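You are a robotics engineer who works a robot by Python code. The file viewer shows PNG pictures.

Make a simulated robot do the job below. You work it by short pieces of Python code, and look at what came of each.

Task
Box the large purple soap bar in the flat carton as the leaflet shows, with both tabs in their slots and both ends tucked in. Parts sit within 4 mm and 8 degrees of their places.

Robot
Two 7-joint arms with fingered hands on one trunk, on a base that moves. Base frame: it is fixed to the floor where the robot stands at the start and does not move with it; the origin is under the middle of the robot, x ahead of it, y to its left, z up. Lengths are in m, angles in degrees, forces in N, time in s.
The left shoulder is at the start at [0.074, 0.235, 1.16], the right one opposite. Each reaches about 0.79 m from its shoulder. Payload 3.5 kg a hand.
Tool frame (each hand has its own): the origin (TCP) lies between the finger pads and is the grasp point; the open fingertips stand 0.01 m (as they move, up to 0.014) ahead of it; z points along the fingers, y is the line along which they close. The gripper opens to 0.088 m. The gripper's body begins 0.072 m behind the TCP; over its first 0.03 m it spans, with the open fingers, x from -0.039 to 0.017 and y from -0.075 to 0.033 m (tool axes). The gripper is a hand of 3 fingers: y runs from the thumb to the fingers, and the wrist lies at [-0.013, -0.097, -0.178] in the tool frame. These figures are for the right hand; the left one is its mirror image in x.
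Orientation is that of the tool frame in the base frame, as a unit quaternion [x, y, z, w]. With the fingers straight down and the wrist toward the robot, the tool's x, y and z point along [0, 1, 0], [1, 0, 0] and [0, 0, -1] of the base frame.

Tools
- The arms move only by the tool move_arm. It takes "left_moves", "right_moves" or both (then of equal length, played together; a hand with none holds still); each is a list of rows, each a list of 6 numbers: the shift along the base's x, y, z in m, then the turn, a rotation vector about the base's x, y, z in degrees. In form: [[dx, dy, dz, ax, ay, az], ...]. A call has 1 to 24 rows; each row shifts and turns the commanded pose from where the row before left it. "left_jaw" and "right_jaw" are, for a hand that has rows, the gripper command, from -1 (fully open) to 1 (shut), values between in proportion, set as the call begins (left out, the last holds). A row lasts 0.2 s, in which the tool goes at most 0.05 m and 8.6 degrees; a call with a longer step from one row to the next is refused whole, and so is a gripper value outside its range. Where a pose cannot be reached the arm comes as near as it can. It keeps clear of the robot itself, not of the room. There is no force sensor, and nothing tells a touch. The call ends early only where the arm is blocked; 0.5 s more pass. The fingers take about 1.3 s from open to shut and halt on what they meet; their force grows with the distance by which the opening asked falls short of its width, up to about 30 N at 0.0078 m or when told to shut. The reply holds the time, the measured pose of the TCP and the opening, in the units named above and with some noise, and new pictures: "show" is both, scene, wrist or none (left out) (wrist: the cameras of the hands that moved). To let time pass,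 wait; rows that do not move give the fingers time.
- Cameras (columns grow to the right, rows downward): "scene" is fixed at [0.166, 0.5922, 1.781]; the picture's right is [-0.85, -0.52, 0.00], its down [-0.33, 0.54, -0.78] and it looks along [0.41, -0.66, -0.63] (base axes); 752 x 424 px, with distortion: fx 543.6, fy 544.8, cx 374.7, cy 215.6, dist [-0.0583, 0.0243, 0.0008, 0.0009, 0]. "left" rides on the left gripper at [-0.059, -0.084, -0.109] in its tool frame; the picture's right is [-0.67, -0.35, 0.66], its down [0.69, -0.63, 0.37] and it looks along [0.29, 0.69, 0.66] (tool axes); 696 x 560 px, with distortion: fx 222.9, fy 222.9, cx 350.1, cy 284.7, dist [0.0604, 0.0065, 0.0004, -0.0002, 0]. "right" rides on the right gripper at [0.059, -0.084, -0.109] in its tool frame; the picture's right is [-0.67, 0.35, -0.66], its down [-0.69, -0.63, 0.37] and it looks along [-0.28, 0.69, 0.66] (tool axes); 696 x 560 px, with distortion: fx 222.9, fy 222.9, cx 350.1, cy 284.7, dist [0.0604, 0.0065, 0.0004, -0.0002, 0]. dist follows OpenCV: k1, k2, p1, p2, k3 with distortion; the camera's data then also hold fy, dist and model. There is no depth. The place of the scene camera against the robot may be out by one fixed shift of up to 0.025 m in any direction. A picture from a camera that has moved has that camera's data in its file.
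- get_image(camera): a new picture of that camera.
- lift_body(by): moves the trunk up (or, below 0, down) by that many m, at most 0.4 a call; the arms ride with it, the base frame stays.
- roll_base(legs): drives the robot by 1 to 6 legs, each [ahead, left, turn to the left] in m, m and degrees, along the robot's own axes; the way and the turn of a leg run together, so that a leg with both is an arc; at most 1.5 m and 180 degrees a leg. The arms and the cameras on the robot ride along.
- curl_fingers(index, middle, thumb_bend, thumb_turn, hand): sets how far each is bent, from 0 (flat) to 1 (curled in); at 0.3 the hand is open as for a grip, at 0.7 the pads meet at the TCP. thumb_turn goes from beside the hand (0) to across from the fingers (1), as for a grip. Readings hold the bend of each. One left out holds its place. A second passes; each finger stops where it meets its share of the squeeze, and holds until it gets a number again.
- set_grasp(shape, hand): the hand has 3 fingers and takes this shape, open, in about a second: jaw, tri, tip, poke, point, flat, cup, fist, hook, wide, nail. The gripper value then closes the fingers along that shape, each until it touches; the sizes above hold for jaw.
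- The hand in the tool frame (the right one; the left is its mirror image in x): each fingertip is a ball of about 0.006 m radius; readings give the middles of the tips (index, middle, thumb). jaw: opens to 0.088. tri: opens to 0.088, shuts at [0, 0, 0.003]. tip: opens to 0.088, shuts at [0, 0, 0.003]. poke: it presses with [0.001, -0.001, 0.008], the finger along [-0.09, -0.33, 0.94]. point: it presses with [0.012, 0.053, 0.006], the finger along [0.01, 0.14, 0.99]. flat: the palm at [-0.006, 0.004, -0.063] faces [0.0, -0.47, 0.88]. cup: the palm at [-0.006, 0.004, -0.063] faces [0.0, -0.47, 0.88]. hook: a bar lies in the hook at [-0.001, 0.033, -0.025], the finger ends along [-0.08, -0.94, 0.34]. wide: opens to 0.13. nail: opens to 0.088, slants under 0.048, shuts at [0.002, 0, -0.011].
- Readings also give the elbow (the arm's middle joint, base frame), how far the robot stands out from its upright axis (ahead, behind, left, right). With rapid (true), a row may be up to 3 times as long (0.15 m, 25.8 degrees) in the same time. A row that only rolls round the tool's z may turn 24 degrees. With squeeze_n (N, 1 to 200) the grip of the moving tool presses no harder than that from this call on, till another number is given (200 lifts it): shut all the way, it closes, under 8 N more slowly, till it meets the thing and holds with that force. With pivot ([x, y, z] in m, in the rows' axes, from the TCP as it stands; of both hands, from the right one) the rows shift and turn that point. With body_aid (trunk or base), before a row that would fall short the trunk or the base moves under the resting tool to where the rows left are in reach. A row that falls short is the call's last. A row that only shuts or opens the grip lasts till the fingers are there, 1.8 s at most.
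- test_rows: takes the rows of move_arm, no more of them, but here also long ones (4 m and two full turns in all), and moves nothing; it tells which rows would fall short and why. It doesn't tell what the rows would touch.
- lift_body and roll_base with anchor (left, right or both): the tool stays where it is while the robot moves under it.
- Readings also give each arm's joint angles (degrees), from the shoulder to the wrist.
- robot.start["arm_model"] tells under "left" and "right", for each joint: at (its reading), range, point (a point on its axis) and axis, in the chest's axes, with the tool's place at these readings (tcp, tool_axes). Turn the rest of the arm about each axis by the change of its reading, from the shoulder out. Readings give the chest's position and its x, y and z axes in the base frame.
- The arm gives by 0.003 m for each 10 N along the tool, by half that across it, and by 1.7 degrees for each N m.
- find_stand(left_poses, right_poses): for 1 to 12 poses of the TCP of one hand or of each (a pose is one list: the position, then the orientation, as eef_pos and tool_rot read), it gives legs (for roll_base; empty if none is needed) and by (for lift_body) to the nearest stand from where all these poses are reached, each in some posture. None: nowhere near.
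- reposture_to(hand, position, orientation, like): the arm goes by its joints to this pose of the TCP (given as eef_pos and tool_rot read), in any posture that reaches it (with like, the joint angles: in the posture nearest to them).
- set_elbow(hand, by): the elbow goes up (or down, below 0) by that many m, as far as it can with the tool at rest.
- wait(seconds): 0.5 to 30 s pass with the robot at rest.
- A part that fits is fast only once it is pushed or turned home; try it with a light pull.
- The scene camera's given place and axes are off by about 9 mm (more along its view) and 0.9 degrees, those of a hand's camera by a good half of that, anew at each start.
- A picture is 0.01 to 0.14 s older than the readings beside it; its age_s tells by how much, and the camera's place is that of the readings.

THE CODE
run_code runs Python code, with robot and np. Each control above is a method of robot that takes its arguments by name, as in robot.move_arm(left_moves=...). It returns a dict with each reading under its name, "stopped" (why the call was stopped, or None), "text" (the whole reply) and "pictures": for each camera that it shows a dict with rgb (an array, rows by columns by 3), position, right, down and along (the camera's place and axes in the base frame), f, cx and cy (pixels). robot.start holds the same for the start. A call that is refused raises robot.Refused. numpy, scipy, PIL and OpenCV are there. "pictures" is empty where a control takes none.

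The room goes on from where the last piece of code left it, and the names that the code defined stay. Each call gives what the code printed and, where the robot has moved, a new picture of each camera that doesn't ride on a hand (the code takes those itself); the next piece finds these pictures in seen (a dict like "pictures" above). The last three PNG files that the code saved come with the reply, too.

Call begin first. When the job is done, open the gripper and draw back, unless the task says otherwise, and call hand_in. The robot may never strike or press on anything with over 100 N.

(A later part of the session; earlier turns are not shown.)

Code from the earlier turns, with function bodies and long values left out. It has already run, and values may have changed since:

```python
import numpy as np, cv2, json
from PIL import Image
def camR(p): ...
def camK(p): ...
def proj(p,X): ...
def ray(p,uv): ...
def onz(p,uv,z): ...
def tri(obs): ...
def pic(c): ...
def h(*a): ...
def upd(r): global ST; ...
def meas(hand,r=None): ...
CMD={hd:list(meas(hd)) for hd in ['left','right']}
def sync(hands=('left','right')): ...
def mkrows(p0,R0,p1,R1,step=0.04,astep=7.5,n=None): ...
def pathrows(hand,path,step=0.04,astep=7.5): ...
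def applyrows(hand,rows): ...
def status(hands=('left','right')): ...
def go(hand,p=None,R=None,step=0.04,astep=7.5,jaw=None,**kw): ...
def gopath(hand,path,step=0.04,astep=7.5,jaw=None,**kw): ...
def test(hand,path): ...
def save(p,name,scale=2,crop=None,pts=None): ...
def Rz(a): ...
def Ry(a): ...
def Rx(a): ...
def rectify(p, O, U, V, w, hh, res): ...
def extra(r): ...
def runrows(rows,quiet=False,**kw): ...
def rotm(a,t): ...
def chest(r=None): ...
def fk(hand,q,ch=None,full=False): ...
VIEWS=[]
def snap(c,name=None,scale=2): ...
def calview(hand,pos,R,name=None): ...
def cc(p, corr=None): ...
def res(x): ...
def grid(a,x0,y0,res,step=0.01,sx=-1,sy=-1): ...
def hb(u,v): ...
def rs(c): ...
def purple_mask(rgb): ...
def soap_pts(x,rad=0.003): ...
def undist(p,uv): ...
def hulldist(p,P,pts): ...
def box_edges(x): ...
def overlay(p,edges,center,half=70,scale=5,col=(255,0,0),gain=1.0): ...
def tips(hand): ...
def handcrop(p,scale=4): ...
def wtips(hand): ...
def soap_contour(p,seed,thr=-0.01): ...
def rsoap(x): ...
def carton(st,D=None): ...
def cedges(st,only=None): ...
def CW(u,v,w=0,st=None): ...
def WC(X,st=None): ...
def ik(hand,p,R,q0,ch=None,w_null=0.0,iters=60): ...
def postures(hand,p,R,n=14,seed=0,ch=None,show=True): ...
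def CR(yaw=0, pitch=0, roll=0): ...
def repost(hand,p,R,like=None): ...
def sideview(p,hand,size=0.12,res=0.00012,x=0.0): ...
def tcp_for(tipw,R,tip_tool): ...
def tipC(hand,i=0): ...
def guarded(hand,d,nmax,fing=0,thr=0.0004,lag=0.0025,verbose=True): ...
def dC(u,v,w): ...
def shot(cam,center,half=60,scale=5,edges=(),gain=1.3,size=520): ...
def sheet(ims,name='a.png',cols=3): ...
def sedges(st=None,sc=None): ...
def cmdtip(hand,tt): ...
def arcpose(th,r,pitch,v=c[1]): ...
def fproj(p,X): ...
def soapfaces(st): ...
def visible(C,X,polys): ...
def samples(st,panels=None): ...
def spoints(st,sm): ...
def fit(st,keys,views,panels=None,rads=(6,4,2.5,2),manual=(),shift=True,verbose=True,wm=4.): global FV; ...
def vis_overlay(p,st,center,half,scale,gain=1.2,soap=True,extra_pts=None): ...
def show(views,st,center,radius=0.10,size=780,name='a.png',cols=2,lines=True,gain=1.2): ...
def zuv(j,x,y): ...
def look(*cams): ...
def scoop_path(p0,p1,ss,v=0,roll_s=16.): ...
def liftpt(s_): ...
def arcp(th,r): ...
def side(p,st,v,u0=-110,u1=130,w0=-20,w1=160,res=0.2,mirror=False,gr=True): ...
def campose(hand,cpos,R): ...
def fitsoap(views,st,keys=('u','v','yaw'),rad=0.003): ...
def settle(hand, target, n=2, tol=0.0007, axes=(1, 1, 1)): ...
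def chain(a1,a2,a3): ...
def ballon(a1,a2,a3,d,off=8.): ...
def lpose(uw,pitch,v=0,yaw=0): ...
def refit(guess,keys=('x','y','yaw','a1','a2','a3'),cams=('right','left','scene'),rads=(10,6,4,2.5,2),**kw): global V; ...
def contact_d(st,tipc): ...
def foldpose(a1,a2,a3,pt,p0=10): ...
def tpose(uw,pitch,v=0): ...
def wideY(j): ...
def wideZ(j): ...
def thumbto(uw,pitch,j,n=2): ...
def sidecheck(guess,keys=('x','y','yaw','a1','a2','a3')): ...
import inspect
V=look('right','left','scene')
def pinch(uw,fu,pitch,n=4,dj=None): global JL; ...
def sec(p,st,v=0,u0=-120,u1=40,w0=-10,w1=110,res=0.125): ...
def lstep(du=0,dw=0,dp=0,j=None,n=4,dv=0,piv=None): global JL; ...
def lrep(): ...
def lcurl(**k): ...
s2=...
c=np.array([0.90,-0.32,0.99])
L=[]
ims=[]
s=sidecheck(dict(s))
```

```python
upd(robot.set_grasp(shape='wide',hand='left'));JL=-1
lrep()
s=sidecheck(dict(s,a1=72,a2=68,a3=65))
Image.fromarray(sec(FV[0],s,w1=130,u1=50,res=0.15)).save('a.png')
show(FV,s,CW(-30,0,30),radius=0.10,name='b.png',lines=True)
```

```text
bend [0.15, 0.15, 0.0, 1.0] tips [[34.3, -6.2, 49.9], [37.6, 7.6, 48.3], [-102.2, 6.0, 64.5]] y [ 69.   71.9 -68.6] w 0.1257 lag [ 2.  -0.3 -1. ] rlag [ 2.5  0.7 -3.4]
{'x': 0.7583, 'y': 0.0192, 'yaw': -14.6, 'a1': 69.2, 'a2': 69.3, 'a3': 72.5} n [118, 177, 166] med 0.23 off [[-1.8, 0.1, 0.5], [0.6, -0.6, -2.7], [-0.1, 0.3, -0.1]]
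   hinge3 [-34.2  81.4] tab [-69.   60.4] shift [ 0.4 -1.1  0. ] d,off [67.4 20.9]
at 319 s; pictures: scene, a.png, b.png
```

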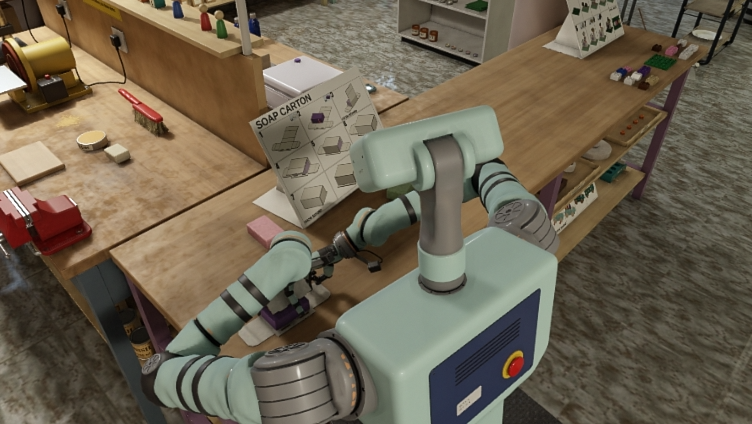

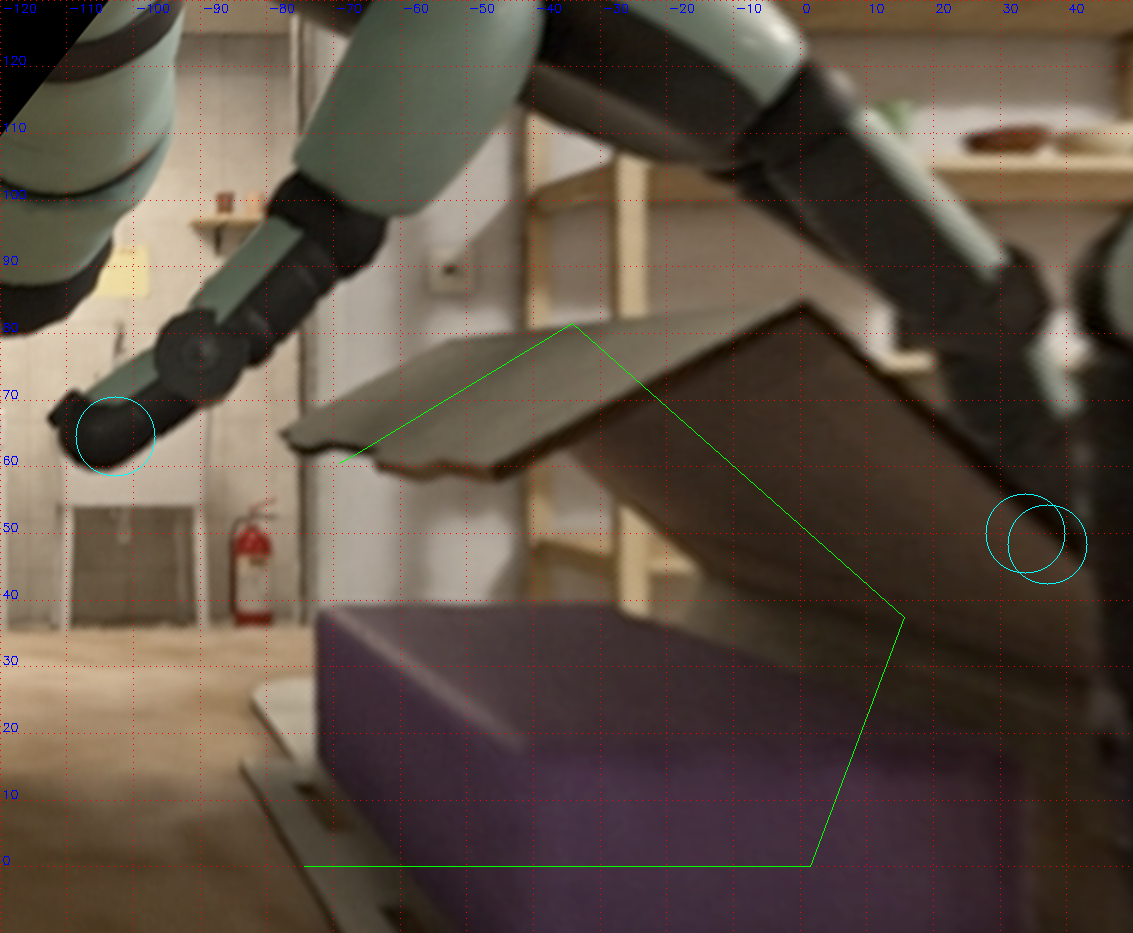

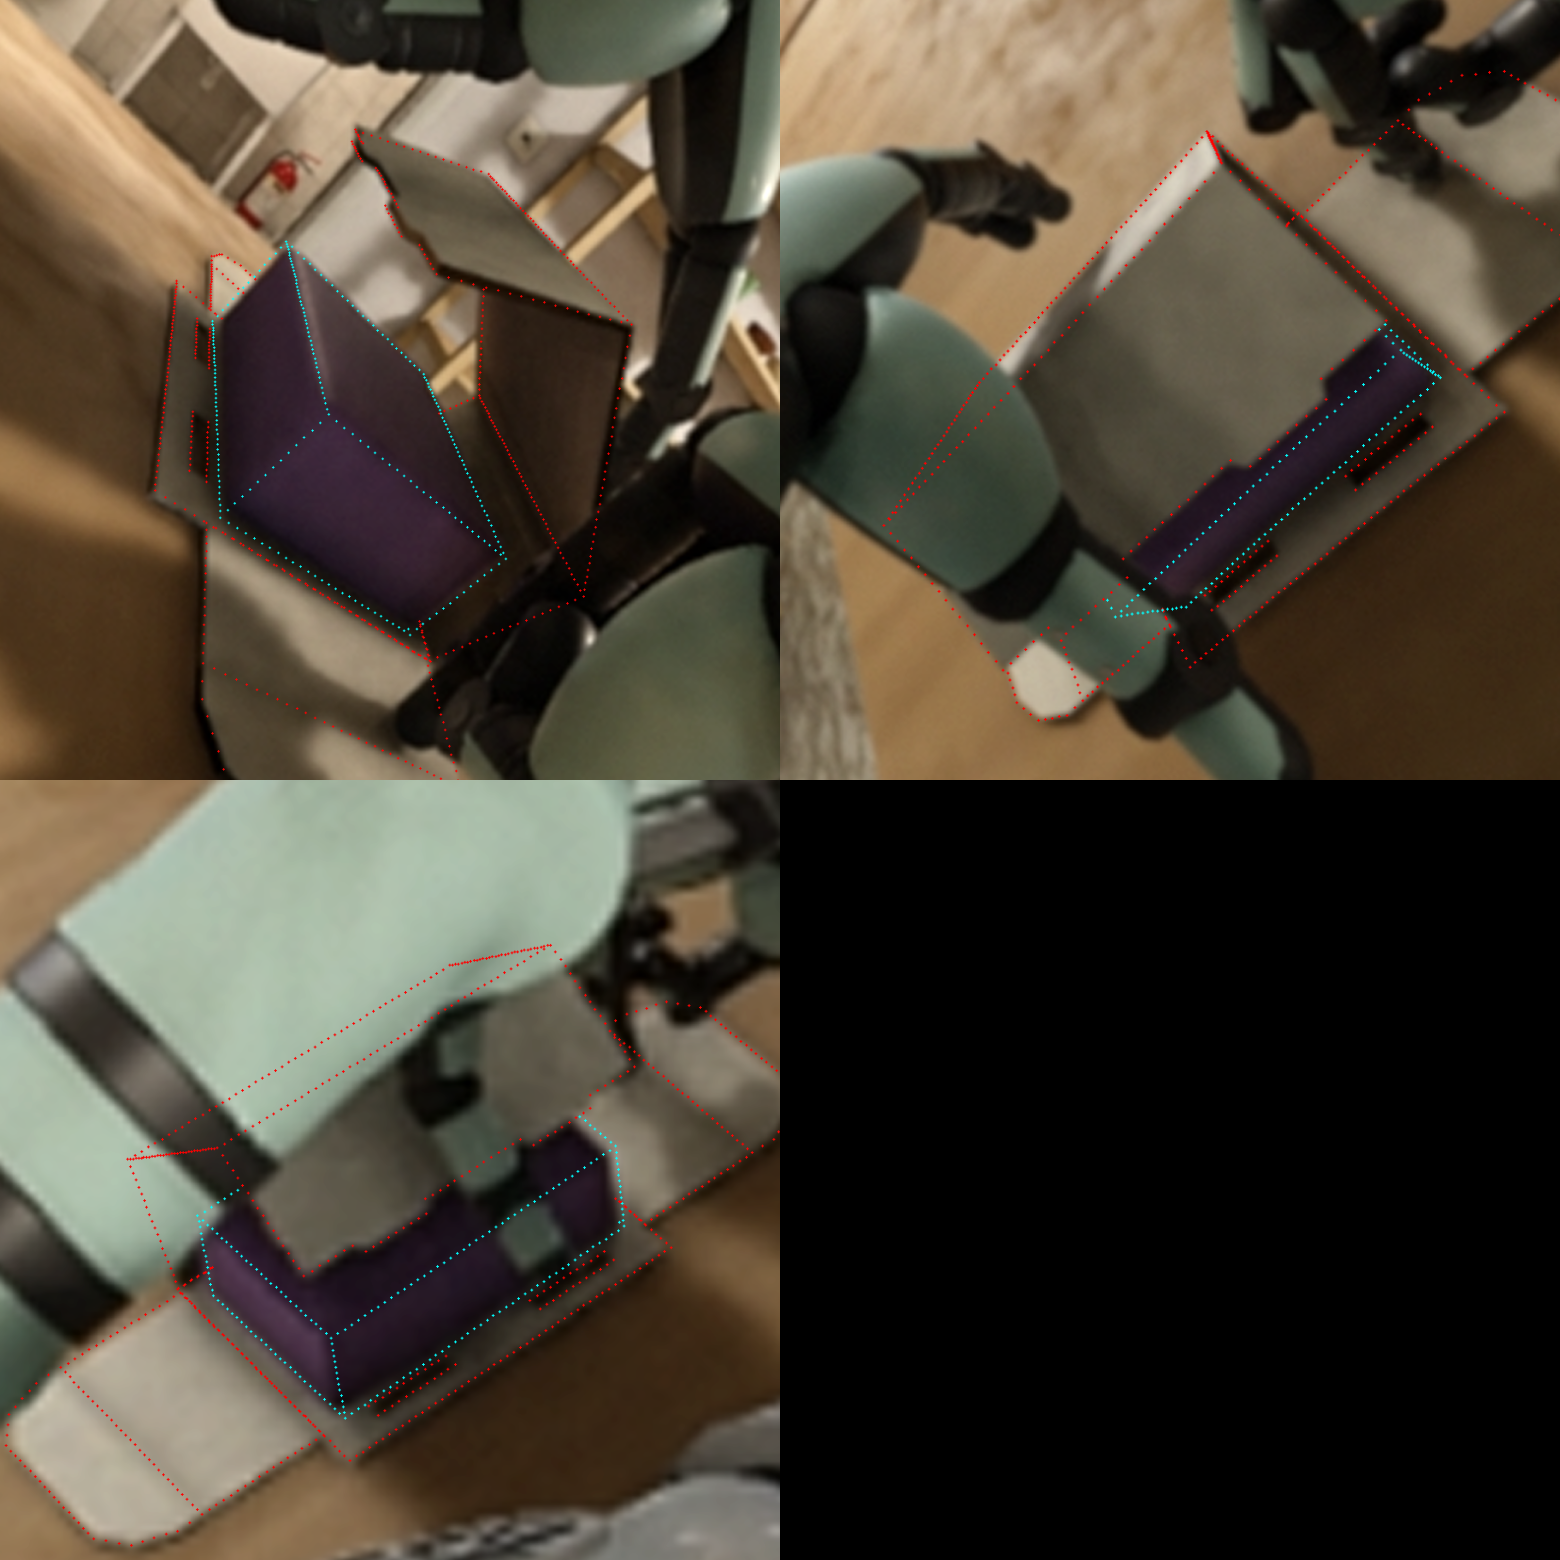

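```python
CS=dict(s)
VL=3
def handTF(T,Fw,v=None):
    # thumb tip at T=(u,w); finger tips at height Fw
    v=VL if v is None else v
    t=np.array(tips('left'));th=t[2].copy();th[0]=0;f=(t[0]+t[1])/2
    d=(f-th)*1000;ang=np.degrees(np.arcsin((T[1]-Fw)/np.hypot(d[1],d[2])))-np.degrees(np.arctan2(d[2],d[1]))
    R=CR(0,ang);return tcp_for(CW(T[0],v,T[1]),R,th),R,ang
print(test('left',[(CW(-20,VL,68),CR(0,26))]))
go('left',CW(-20,VL,68),CR(0,26),step=0.015,astep=5,quiet=True)
lcurl(index=0.32,middle=0.32,thumb_bend=0.3)
upd(robot.wait(seconds=0.5));lrep()
print(ballon(s['a1'],s['a2'],s['a3'],28,5))
p,R,ang=handTF((-64,75),31);print(ang)
go('left',p,R,step=0.006,astep=3,quiet=True);lrep()
s=sidecheck(dict(s))
Image.fromarray(sec(FV[0],s,w1=130,u1=50,res=0.15)).save('a.png')
```

```text
{'stopped': None, 'text': 'every row is in reach\nleft fingertips at the last pose, as now bent (base frame): [[0.802, 0.006, 0.911], [0.807, 0.019, 0.908], [0.683, 0.043, 0.97]]', 'every row is in reach': '', 'left fingertips at the last pose, as now bent (base frame)': [[0.802, 0.006, 0.911], [0.807, 0.019, 0.908], [0.683, 0.043, 0.97]], 'pictures': {}}
bend [0.32, 0.32, 0.3, 1.0] tips [[19.8, -3.1, 45.4], [21.6, 11.4, 44.7], [-64.9, 14.1, 89.2]] y [ 46.5  48.4 -48.8] w 0.0822 lag [ 0.6  0.6 -0.6] rlag [ 2.5  1.2 -3.3]
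bend [0.33, 0.32, 0.33, 1.0] tips [[19.9, -3.2, 45.4], [21.7, 11.3, 44.7], [-64.8, 14.0, 89.2]] y [ 46.5  48.4 -48.8] w 0.0817 lag [ 0.5  0.7 -0.6] rlag [ 2.4  1.3 -3.3]
[-60.7167  71.2653]
25.765365775732832
bend [0.38, 0.31, 0.33, 1.0] tips [[14.0, -1.6, 33.0], [18.8, 11.2, 30.4], [-66.4, 13.8, 74.6]] y [ 41.6  47.1 -48.8] w 0.0755 lag [2.3 1.  0.2] rlag [ 2.3  1.5 -3.2]
{'x': 0.7531, 'y': 0.02, 'yaw': -10.5, 'a1': 56.6, 'a2': 83.6, 'a3': 57.4} n [106, 67, 150] med 0.23 off [[-1.9, 1.1, 0.5], [0.3, -1.2, 0.1], [-0.0, -0.0, 0.1]]
   hinge3 [-27.5  76. ] tab [-66.3  63.7] shift [-5.2 -0.5  0. ] d,off [31.3  8.5]
at 324 s; pictures: scene, a.png
```

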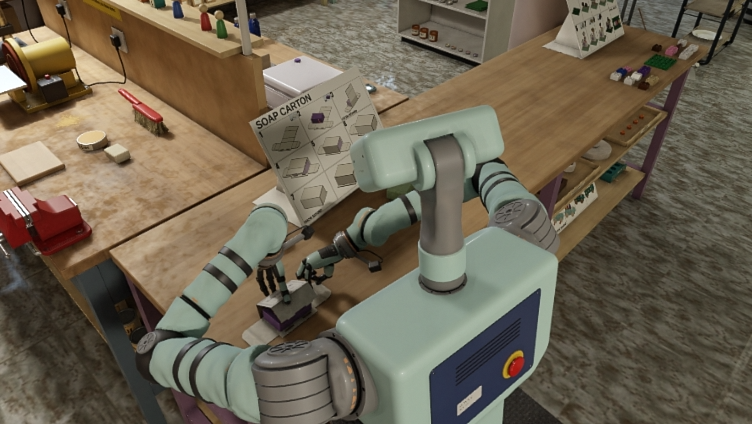

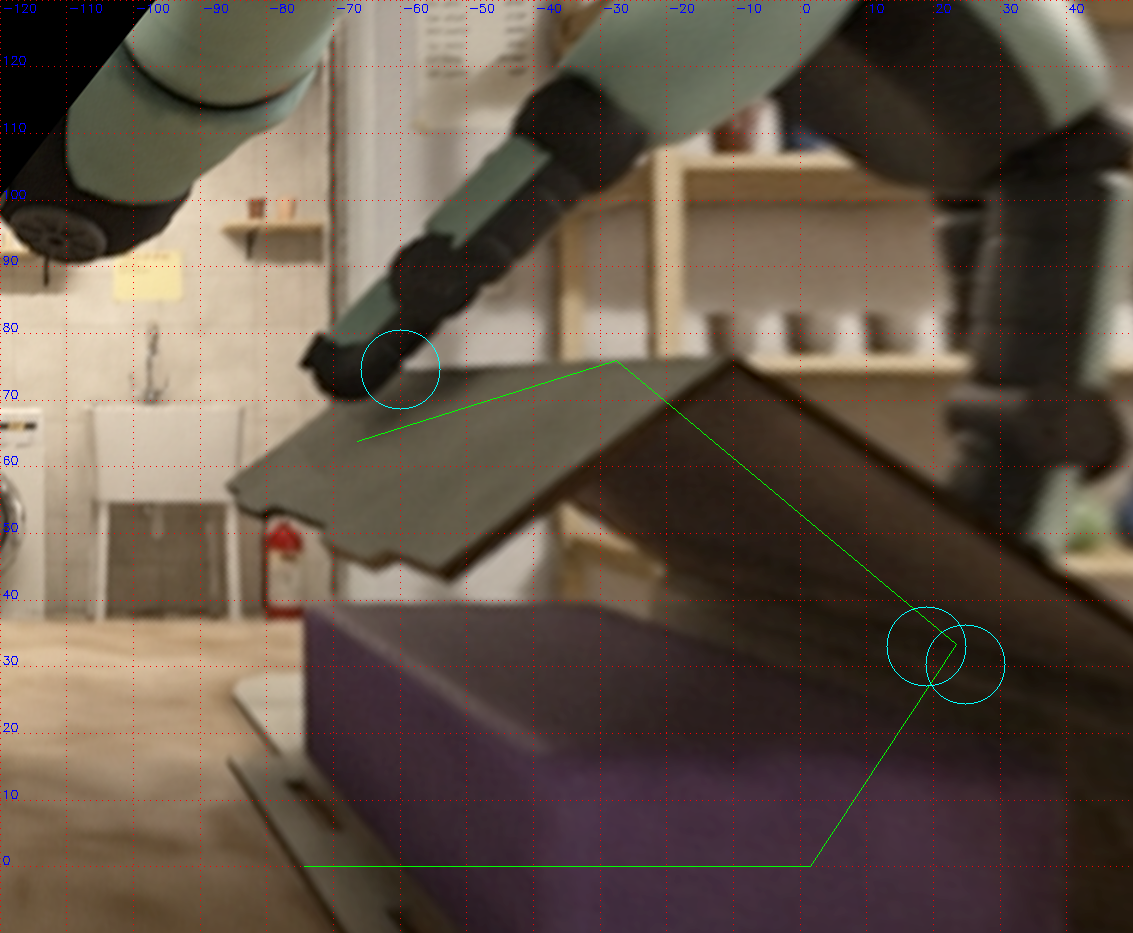

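```python
s=fit(dict(s,a1=76,a2=68,a3=72),['x','y','yaw','a1','a2','a3'],V,rads=(8,6,4,2.5,2))
print(np.round(WC(wtips('left'),s),1),tips('left'),chain(s['a1'],s['a2'],s['a3']))
Image.fromarray(sec(FV[0],s,w1=130,u1=50,res=0.15)).save('a.png')
show(FV,s,CW(-30,0,30),radius=0.10,name='b.png',lines=True)
```

```text
{'x': 0.753, 'y': 0.0212, 'yaw': -10.6, 'a1': 77.2, 'a2': 71.0, 'a3': 68.6} n [130, 148, 249] med 0.25 off [[-1.2, 2.7, -0.4], [0.0, -0.4, -0.6], [1.3, 0.1, 0.3]]
[[ 19.3  -3.5  33. ]
 [ 25.    8.9  30.4]
 [-59.7  17.5  74.6]] [[-0.0036  0.0416  0.0037]
 [ 0.0092  0.0471  0.004 ]
 [ 0.0118 -0.0488  0.0008]] [[  1.5      0.    ]
 [ 10.3633  39.0057]
 [-46.1319  74.0847]
 [-76.3263  51.5105]]
at 324 s; pictures: a.png, b.png
```

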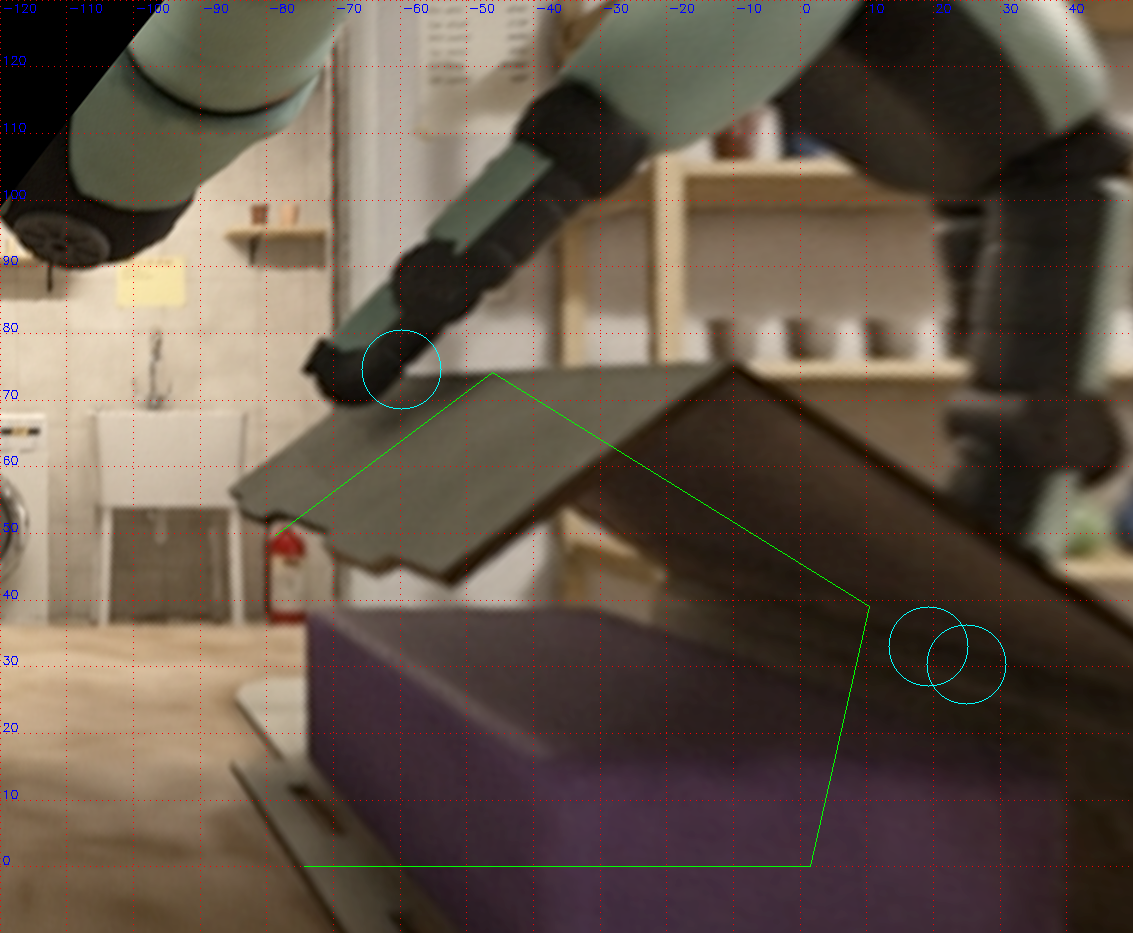

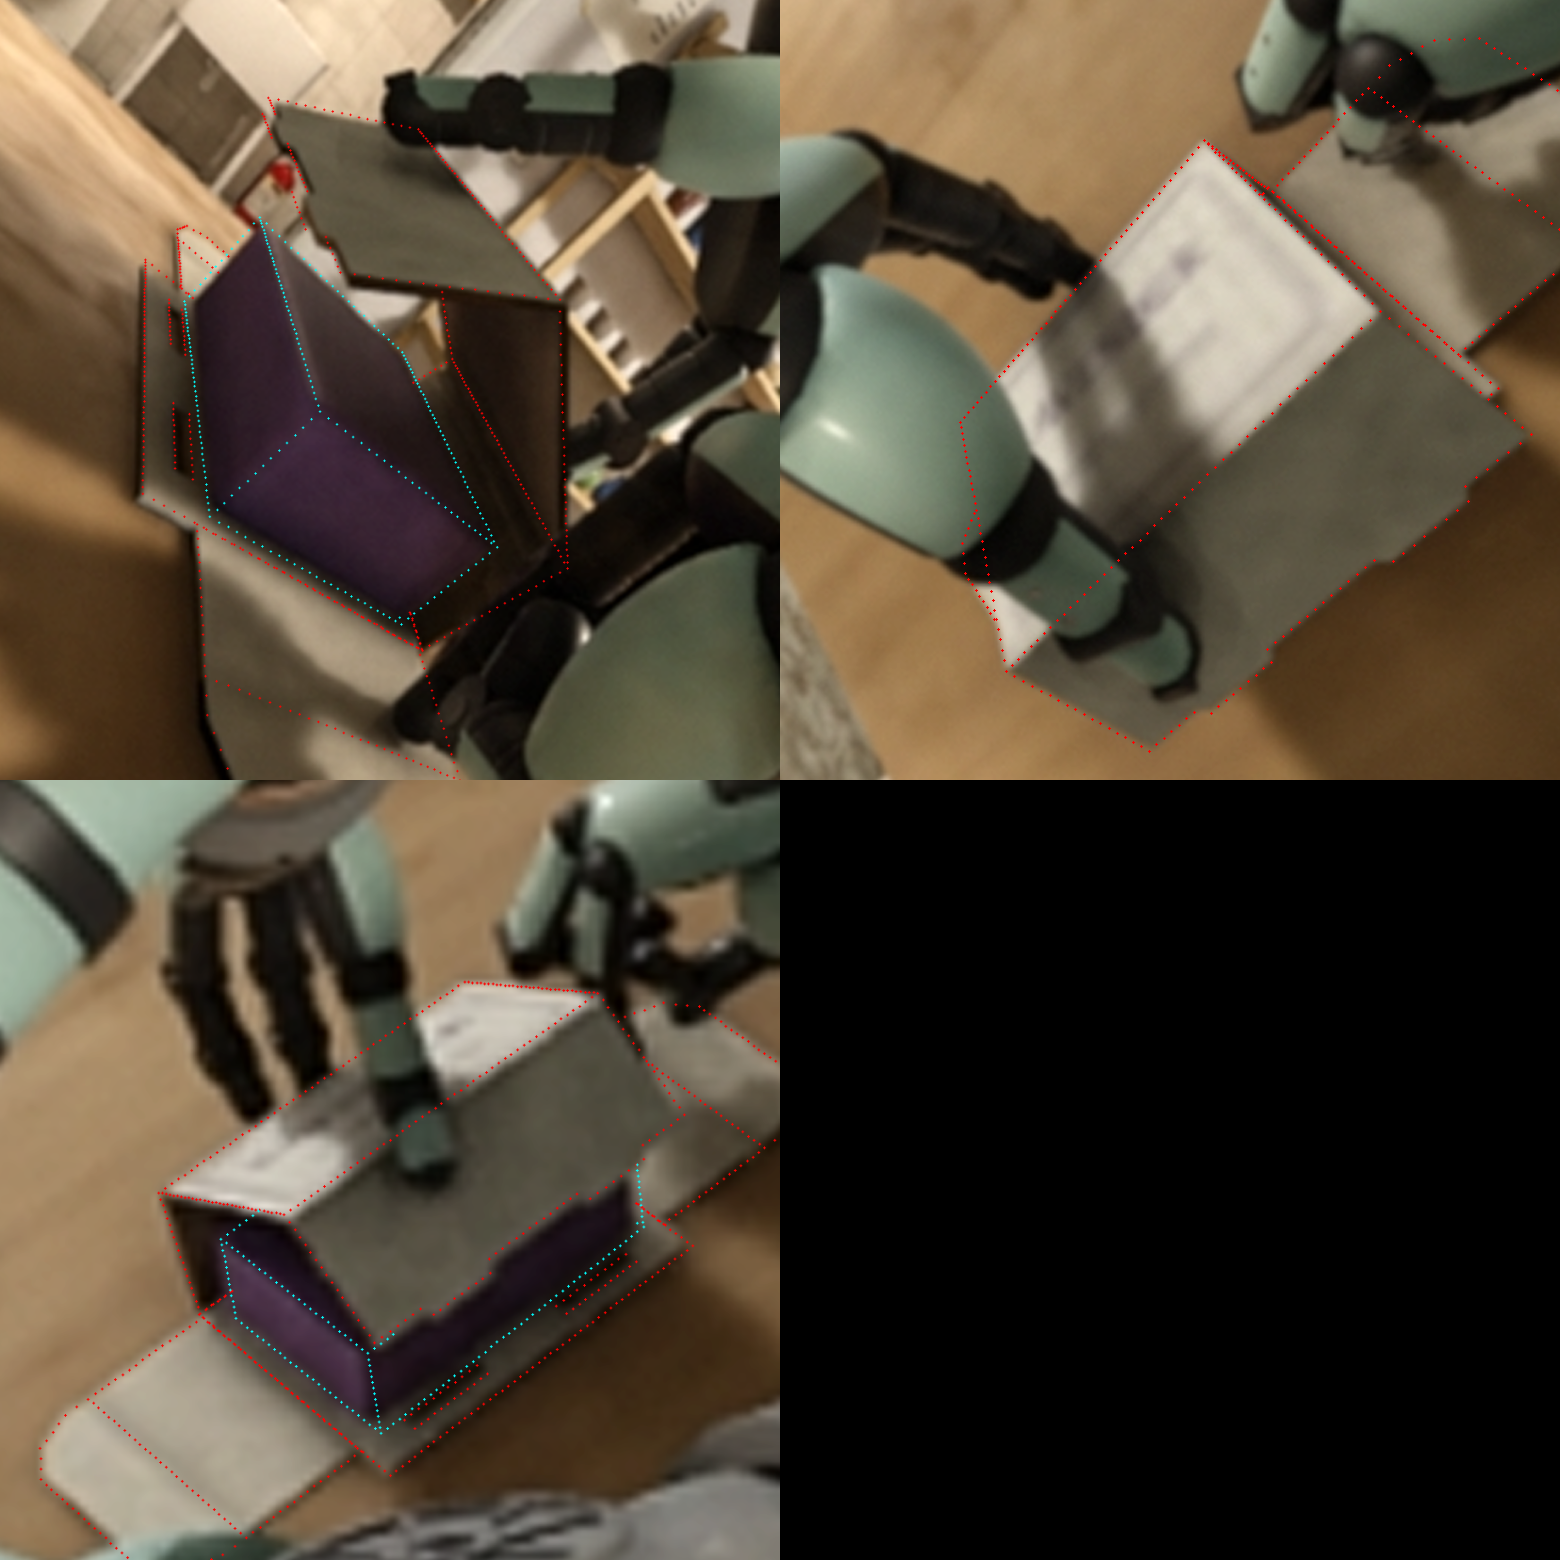

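```python
CS=dict(s)
lstep(du=5,dw=3)
upd(robot.set_grasp(shape='jaw',hand='left'));JL=-1;lrep()
s=sidecheck(dict(s,a1=70,a2=69,a3=72));CS=dict(s)
T=ballon(s['a1'],s['a2'],s['a3'],28,7);print(T)
VL=0
p,R,ang=handTF(T+[-2,2],36);print(ang)
go('left',p,R,step=0.006,astep=3,quiet=True);lrep()
s=sidecheck(dict(s))
Image.fromarray(sec(FV[0],s,w1=130,u1=50,res=0.15)).save('a.png')
show(FV,s,CW(-30,0,30),radius=0.10,name='b.png',lines=True)
```

```text
j -1 tips [[31.0, -2.5, 34.7], [32.0, 10.8, 35.1], [-54.0, 20.2, 78.6]] y [ 48.   47.9 -48.8] cmd 70.8 w 0.0821 lag [ 1.7 -2.  -0.5]
bend [0.31, 0.3, 0.33, 0.98] tips [[31.2, -2.8, 33.7], [34.1, 11.5, 33.9], [-55.4, 9.7, 78.8]] y [ 48.6  50.3 -49.6] w 0.0825 lag [ 1.7 -2.1 -0.4] rlag [ 2.3  1.3 -3.3]
{'x': 0.7545, 'y': 0.0202, 'yaw': -10.6, 'a1': 75.4, 'a2': 71.2, 'a3': 68.6} n [127, 169, 247] med 0.23 off [[-0.1, 1.4, 0.1], [-0.2, -0.6, -1.7], [1.3, 0.1, 0.3]]
   hinge3 [-44.   75.3] tab [-77.2  51.8] shift [ 1.6 -0.6  0. ] d,off [ 8.6 10.4]
[-70.888   64.8014]
16.95703799520355
bend [0.31, 0.3, 0.33, 0.97] tips [[18.5, -5.3, 35.4], [20.4, 9.1, 35.8], [-75.0, 0.6, 66.5]] y [ 48.6  50.3 -49.9] w 0.0824 lag [ 1.9 -0.1  0.5] rlag [ 1.3  0.4 -3.5]
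{'x': 0.7539, 'y': 0.0196, 'yaw': -10.6, 'a1': 75.7, 'a2': 71.0, 'a3': 69.3} n [131, 146, 242] med 0.25 off [[-0.7, 0.7, 0.1], [0.1, -2.9, -2.0], [0.3, -0.2, 0.7]]
   hinge3 [-44.2  75.3] tab [-77.1  51.4] shift [-0.5 -0.8  0. ] d,off [29.6 10.7]
at 327 s; pictures: scene, a.png, b.png
```

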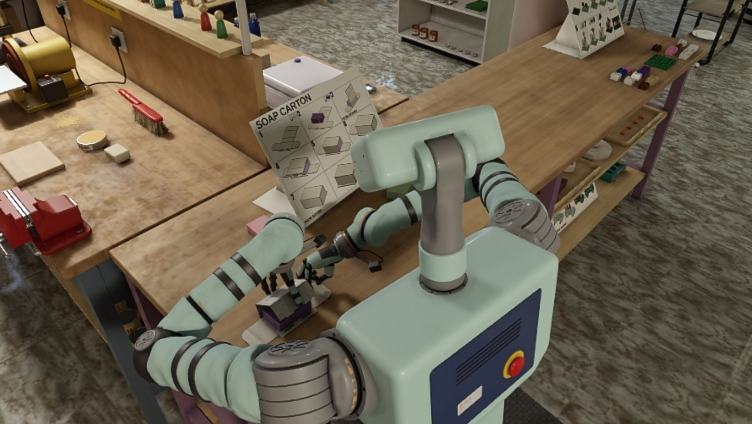

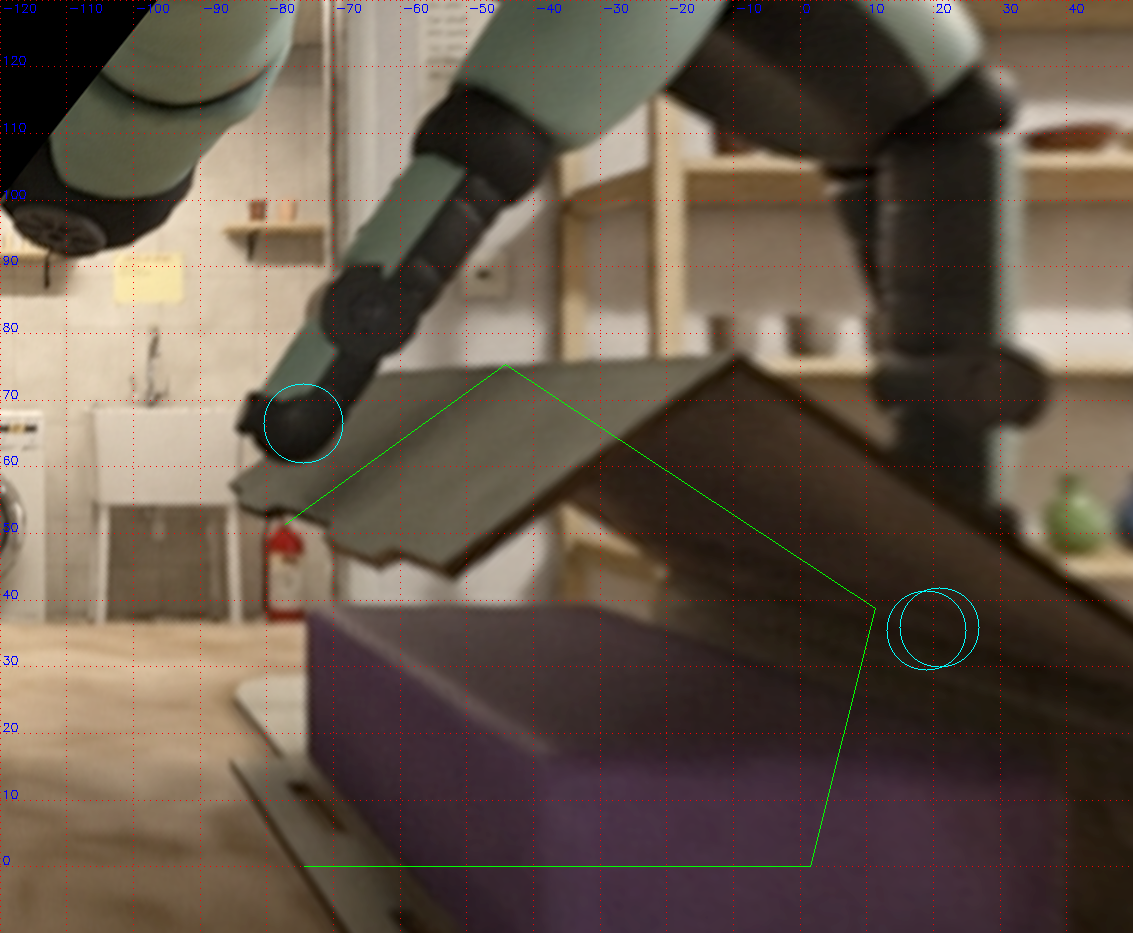

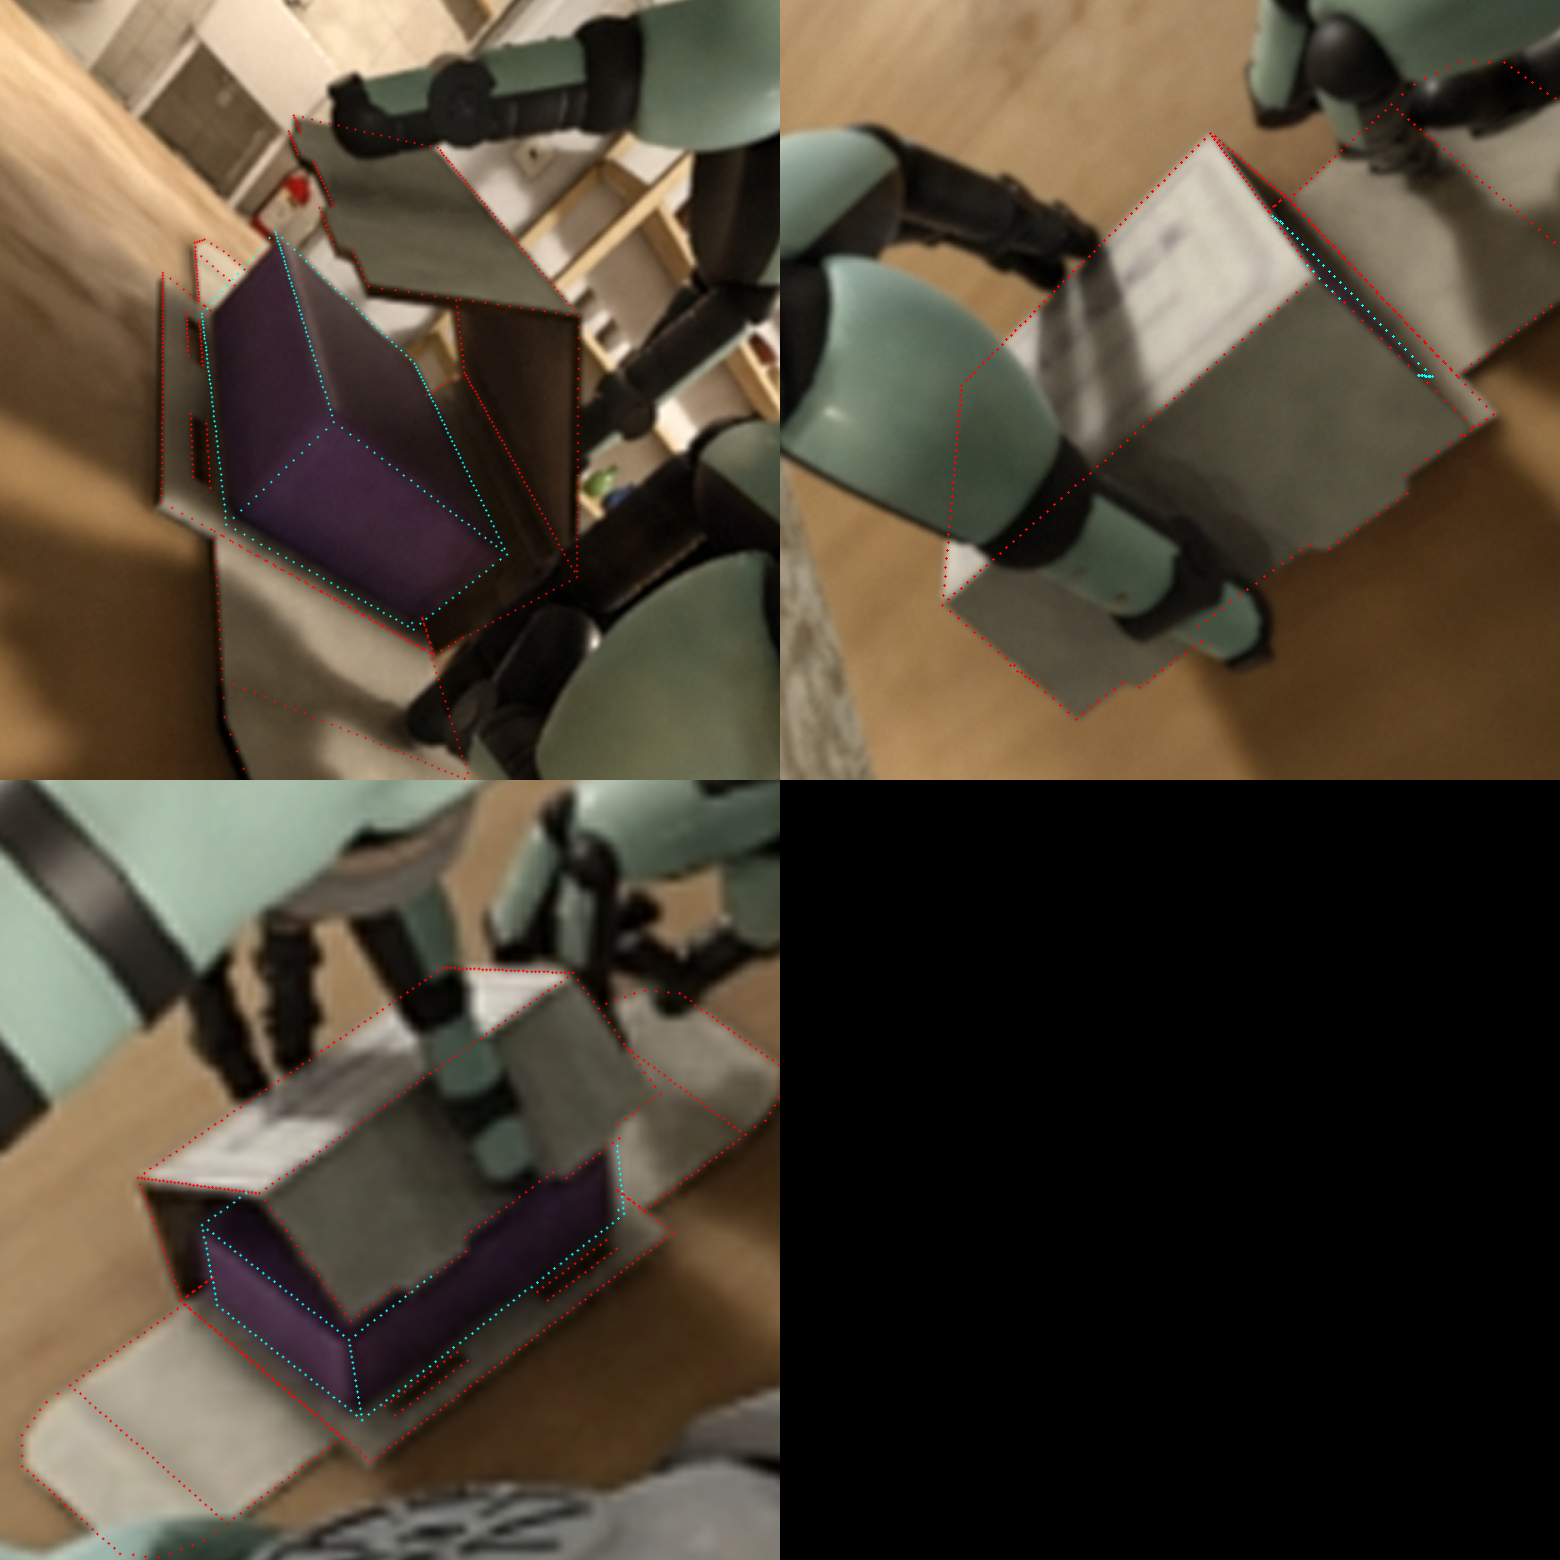

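```python
def jstep(T,F,extra=0.):
    global JL
    sep=np.hypot(F[0]-T[0],F[1]-T[1])/1000;j=1-2*(sep-0.012-extra/1000)/0.088;j=max(-1,j)
    ang=np.degrees(np.arctan2(T[1]-F[1],F[0]-T[0]))-1.0
    R=CR(0,ang);p=tcp_for(CW(T[0],VL,T[1]),R,np.array([0,-sep/2,0.0015]))
    runrows({'left':mkrows(*CMD['left'],p,R,step=0.004,astep=2.5,n=3)},quiet=True,left_jaw=j);JL=j
    print('j',round(j,3),'sep/2',round(sep*500,1));lrep()
jstep((-74,52),(16.5,34))
s=sidecheck(dict(s,a1=80,a2=75,a3=75));a0=sec(FV[0],s,w1=100,u1=40,res=0.2)
jstep((-73.6,36),(13.5,32))
s=sidecheck(dict(s,a1=85,a2=79,a3=83));a1_=sec(FV[0],s,w1=100,u1=40,res=0.2)
sheet([a0,a1_],'a.png',2)
show(FV[:2],s,CW(-30,0,30),radius=0.09,name='b.png',lines=True)
```

```text
j -0.824 sep/2 46.1
bend [0.34, 0.33, 0.33, 0.98] tips [[14.6, -6.5, 35.3], [14.2, 9.6, 34.8], [-77.9, -1.0, 53.3]] y [ 46.4  46.1 -47.8] w 0.0797 lag [ 2.2  0.4 -1.2] rlag [ 1.3  0.7 -3.5]
{'x': 0.7529, 'y': 0.0208, 'yaw': -10.5, 'a1': 81.2, 'a2': 71.8, 'a3': 70.6} n [117, 154, 239] med 0.24 off [[-2.4, 0.4, 0.4], [0.3, -0.7, -1.8], [-0.1, 0.1, 0.0]]
   hinge3 [-51.6  69.7] tab [-81.1  41.6] shift [-1.6  0.2  0. ] d,off [29.2  5.1]
j -0.709 sep/2 43.6
bend [0.39, 0.38, 0.37, 0.99] tips [[7.8, -5.9, 33.4], [9.9, 7.5, 32.8], [-66.5, -1.5, 34.3]] y [ 38.4  40.6 -35.9] w 0.0733 lag [ 0.6  1.3 -1. ] rlag [ 1.3  0.7 -3.5]
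{'x': 0.7531, 'y': 0.0208, 'yaw': -10.4, 'a1': 89.1, 'a2': 74.7, 'a3': 101.8} n [83, 167, 163] med 0.23 off [[-2.5, 0.2, 0.5], [0.1, -0.9, -0.3], [0.1, 0.1, 0.1]]
   hinge3 [-61.8  58.5] tab [-64.9  17.9] shift [-1.5  0.3  0. ] d,off [24.4  1.4]
at 330 s; pictures: scene, a.png, b.png
```

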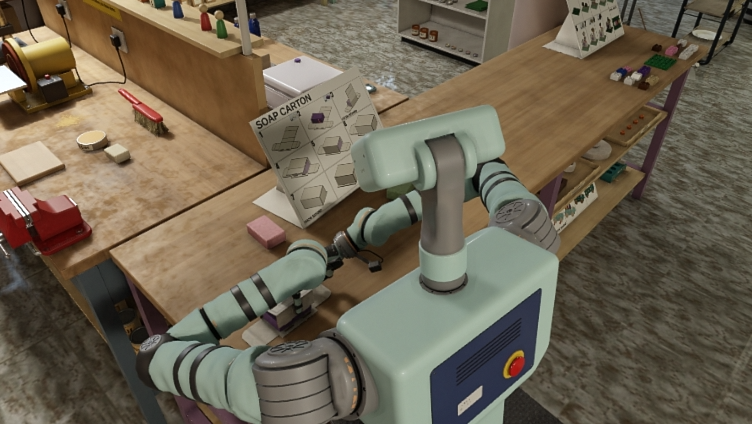

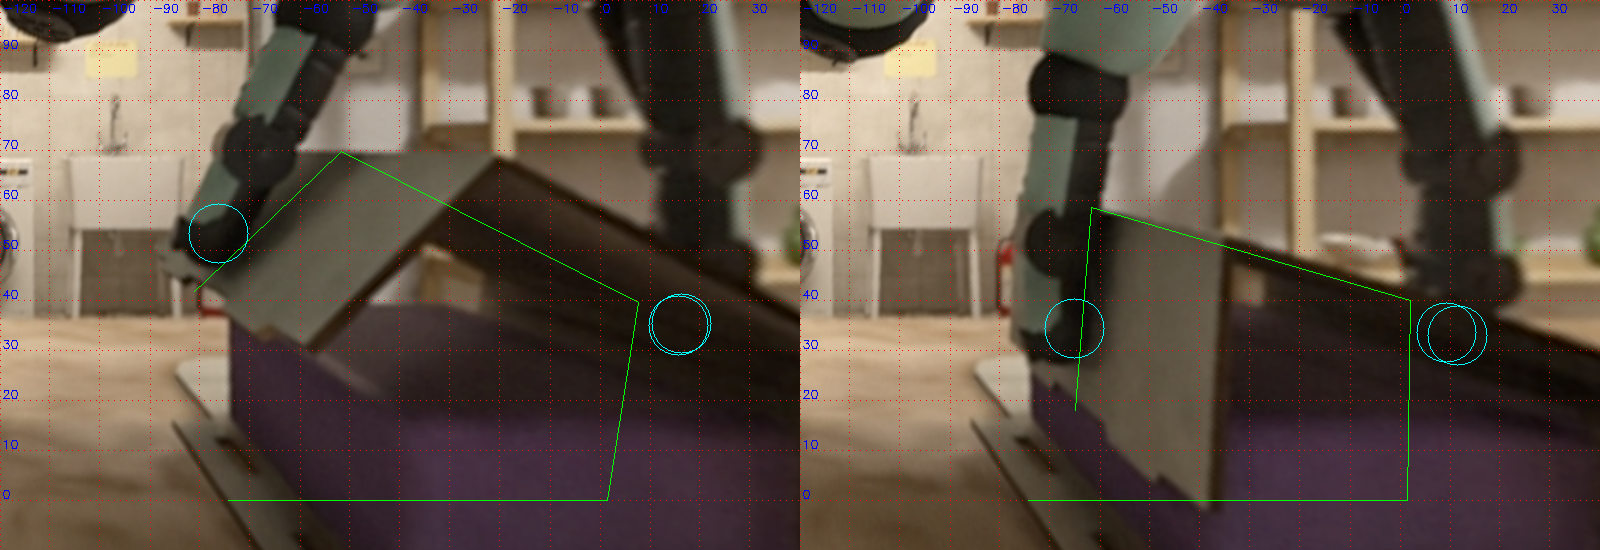

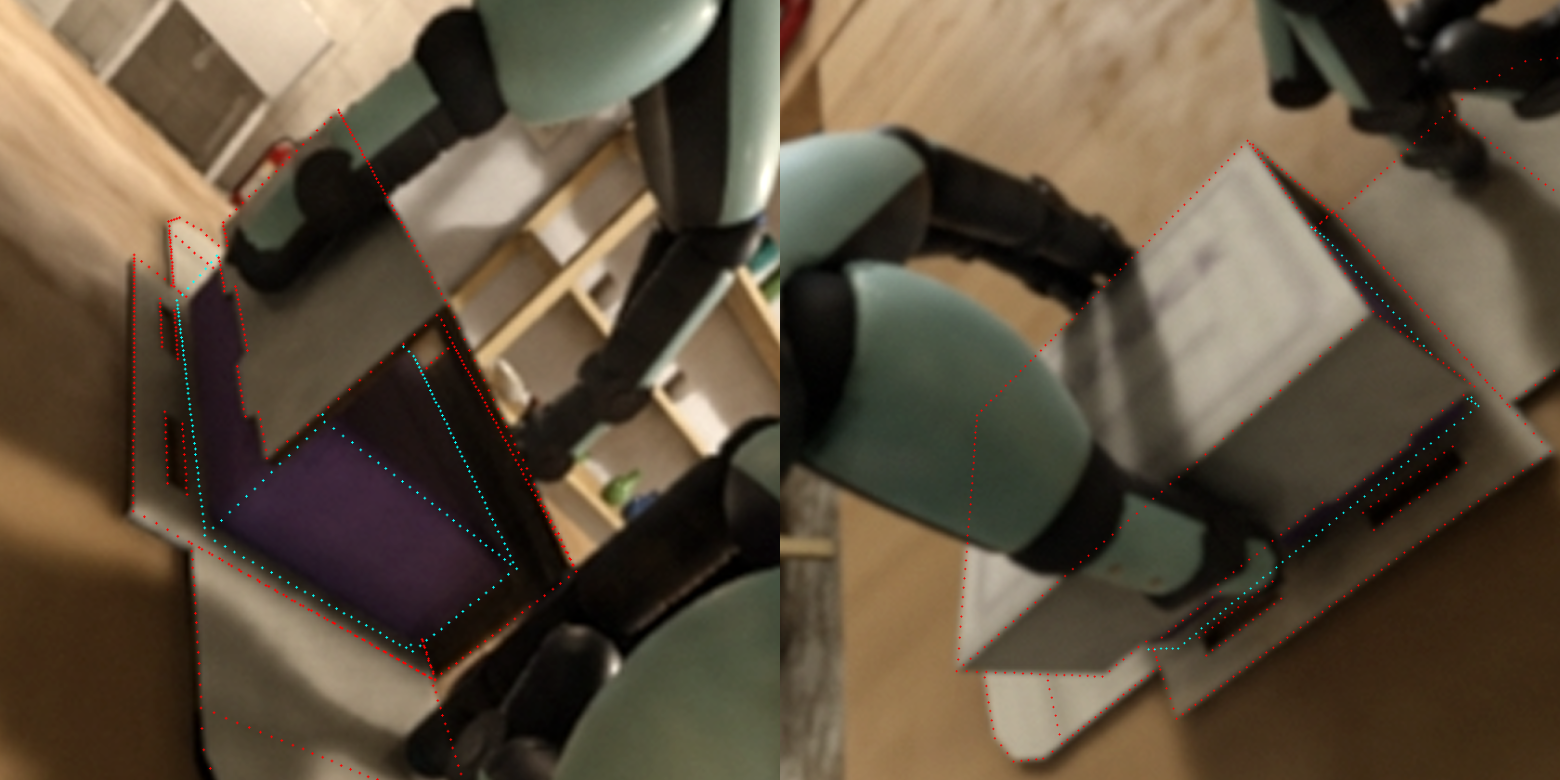

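```python
lcurl(index=0.38,middle=0.38,thumb_bend=0.39)
p,R,ang=handTF((-70,22),30);print(ang)
go('left',p,R,step=0.004,astep=2.5,quiet=True);lrep()
s=sidecheck(dict(s,a1=90,a2=84,a3=95))
sheet([sec(FV[0],s,w1=100,u1=40,res=0.2),side(FV[0],s,-51.2,u0=-100,u1=-20,w0=-5,w1=50,res=0.1)],'a.png',2)
show(FV[:2],s,CW(-30,0,30),radius=0.09,name='b.png',lines=True)
```

```text
bend [0.39, 0.38, 0.37, 0.99] tips [[8.4, -3.5, 30.4], [9.5, 9.8, 31.3], [-71.4, 0.8, 32.4]] y [ 40.   41.1 -39.8] w 0.0646 lag [ 1.5 -0.9  1. ] rlag [ 1.3  0.7 -3.3]
-5.500125357430486
bend [0.39, 0.38, 0.37, 0.98] tips [[5.1, -4.5, 29.7], [6.7, 9.9, 30.7], [-73.7, 1.2, 22.1]] y [ 39.4  41.1 -39.8] w 0.0639 lag [ 3.7 -1.1 -0.1] rlag [ 1.1  0.2 -3.5]
{'x': 0.7532, 'y': 0.0207, 'yaw': -10.3, 'a1': 93.7, 'a2': 79.3, 'a3': 95.8} n [140, 151, 72] med 0.21 off [[-2.5, -0.1, 0.8], [0.4, -0.1, -0.2], [-0.1, 0.2, -0.2]]
   hinge3 [-67.1  48.1] tab [-67.9   7.4] shift [-1.3  0.2  0. ] d,off [26.1  4.8]
at 333 s; pictures: scene, a.png, b.png
```

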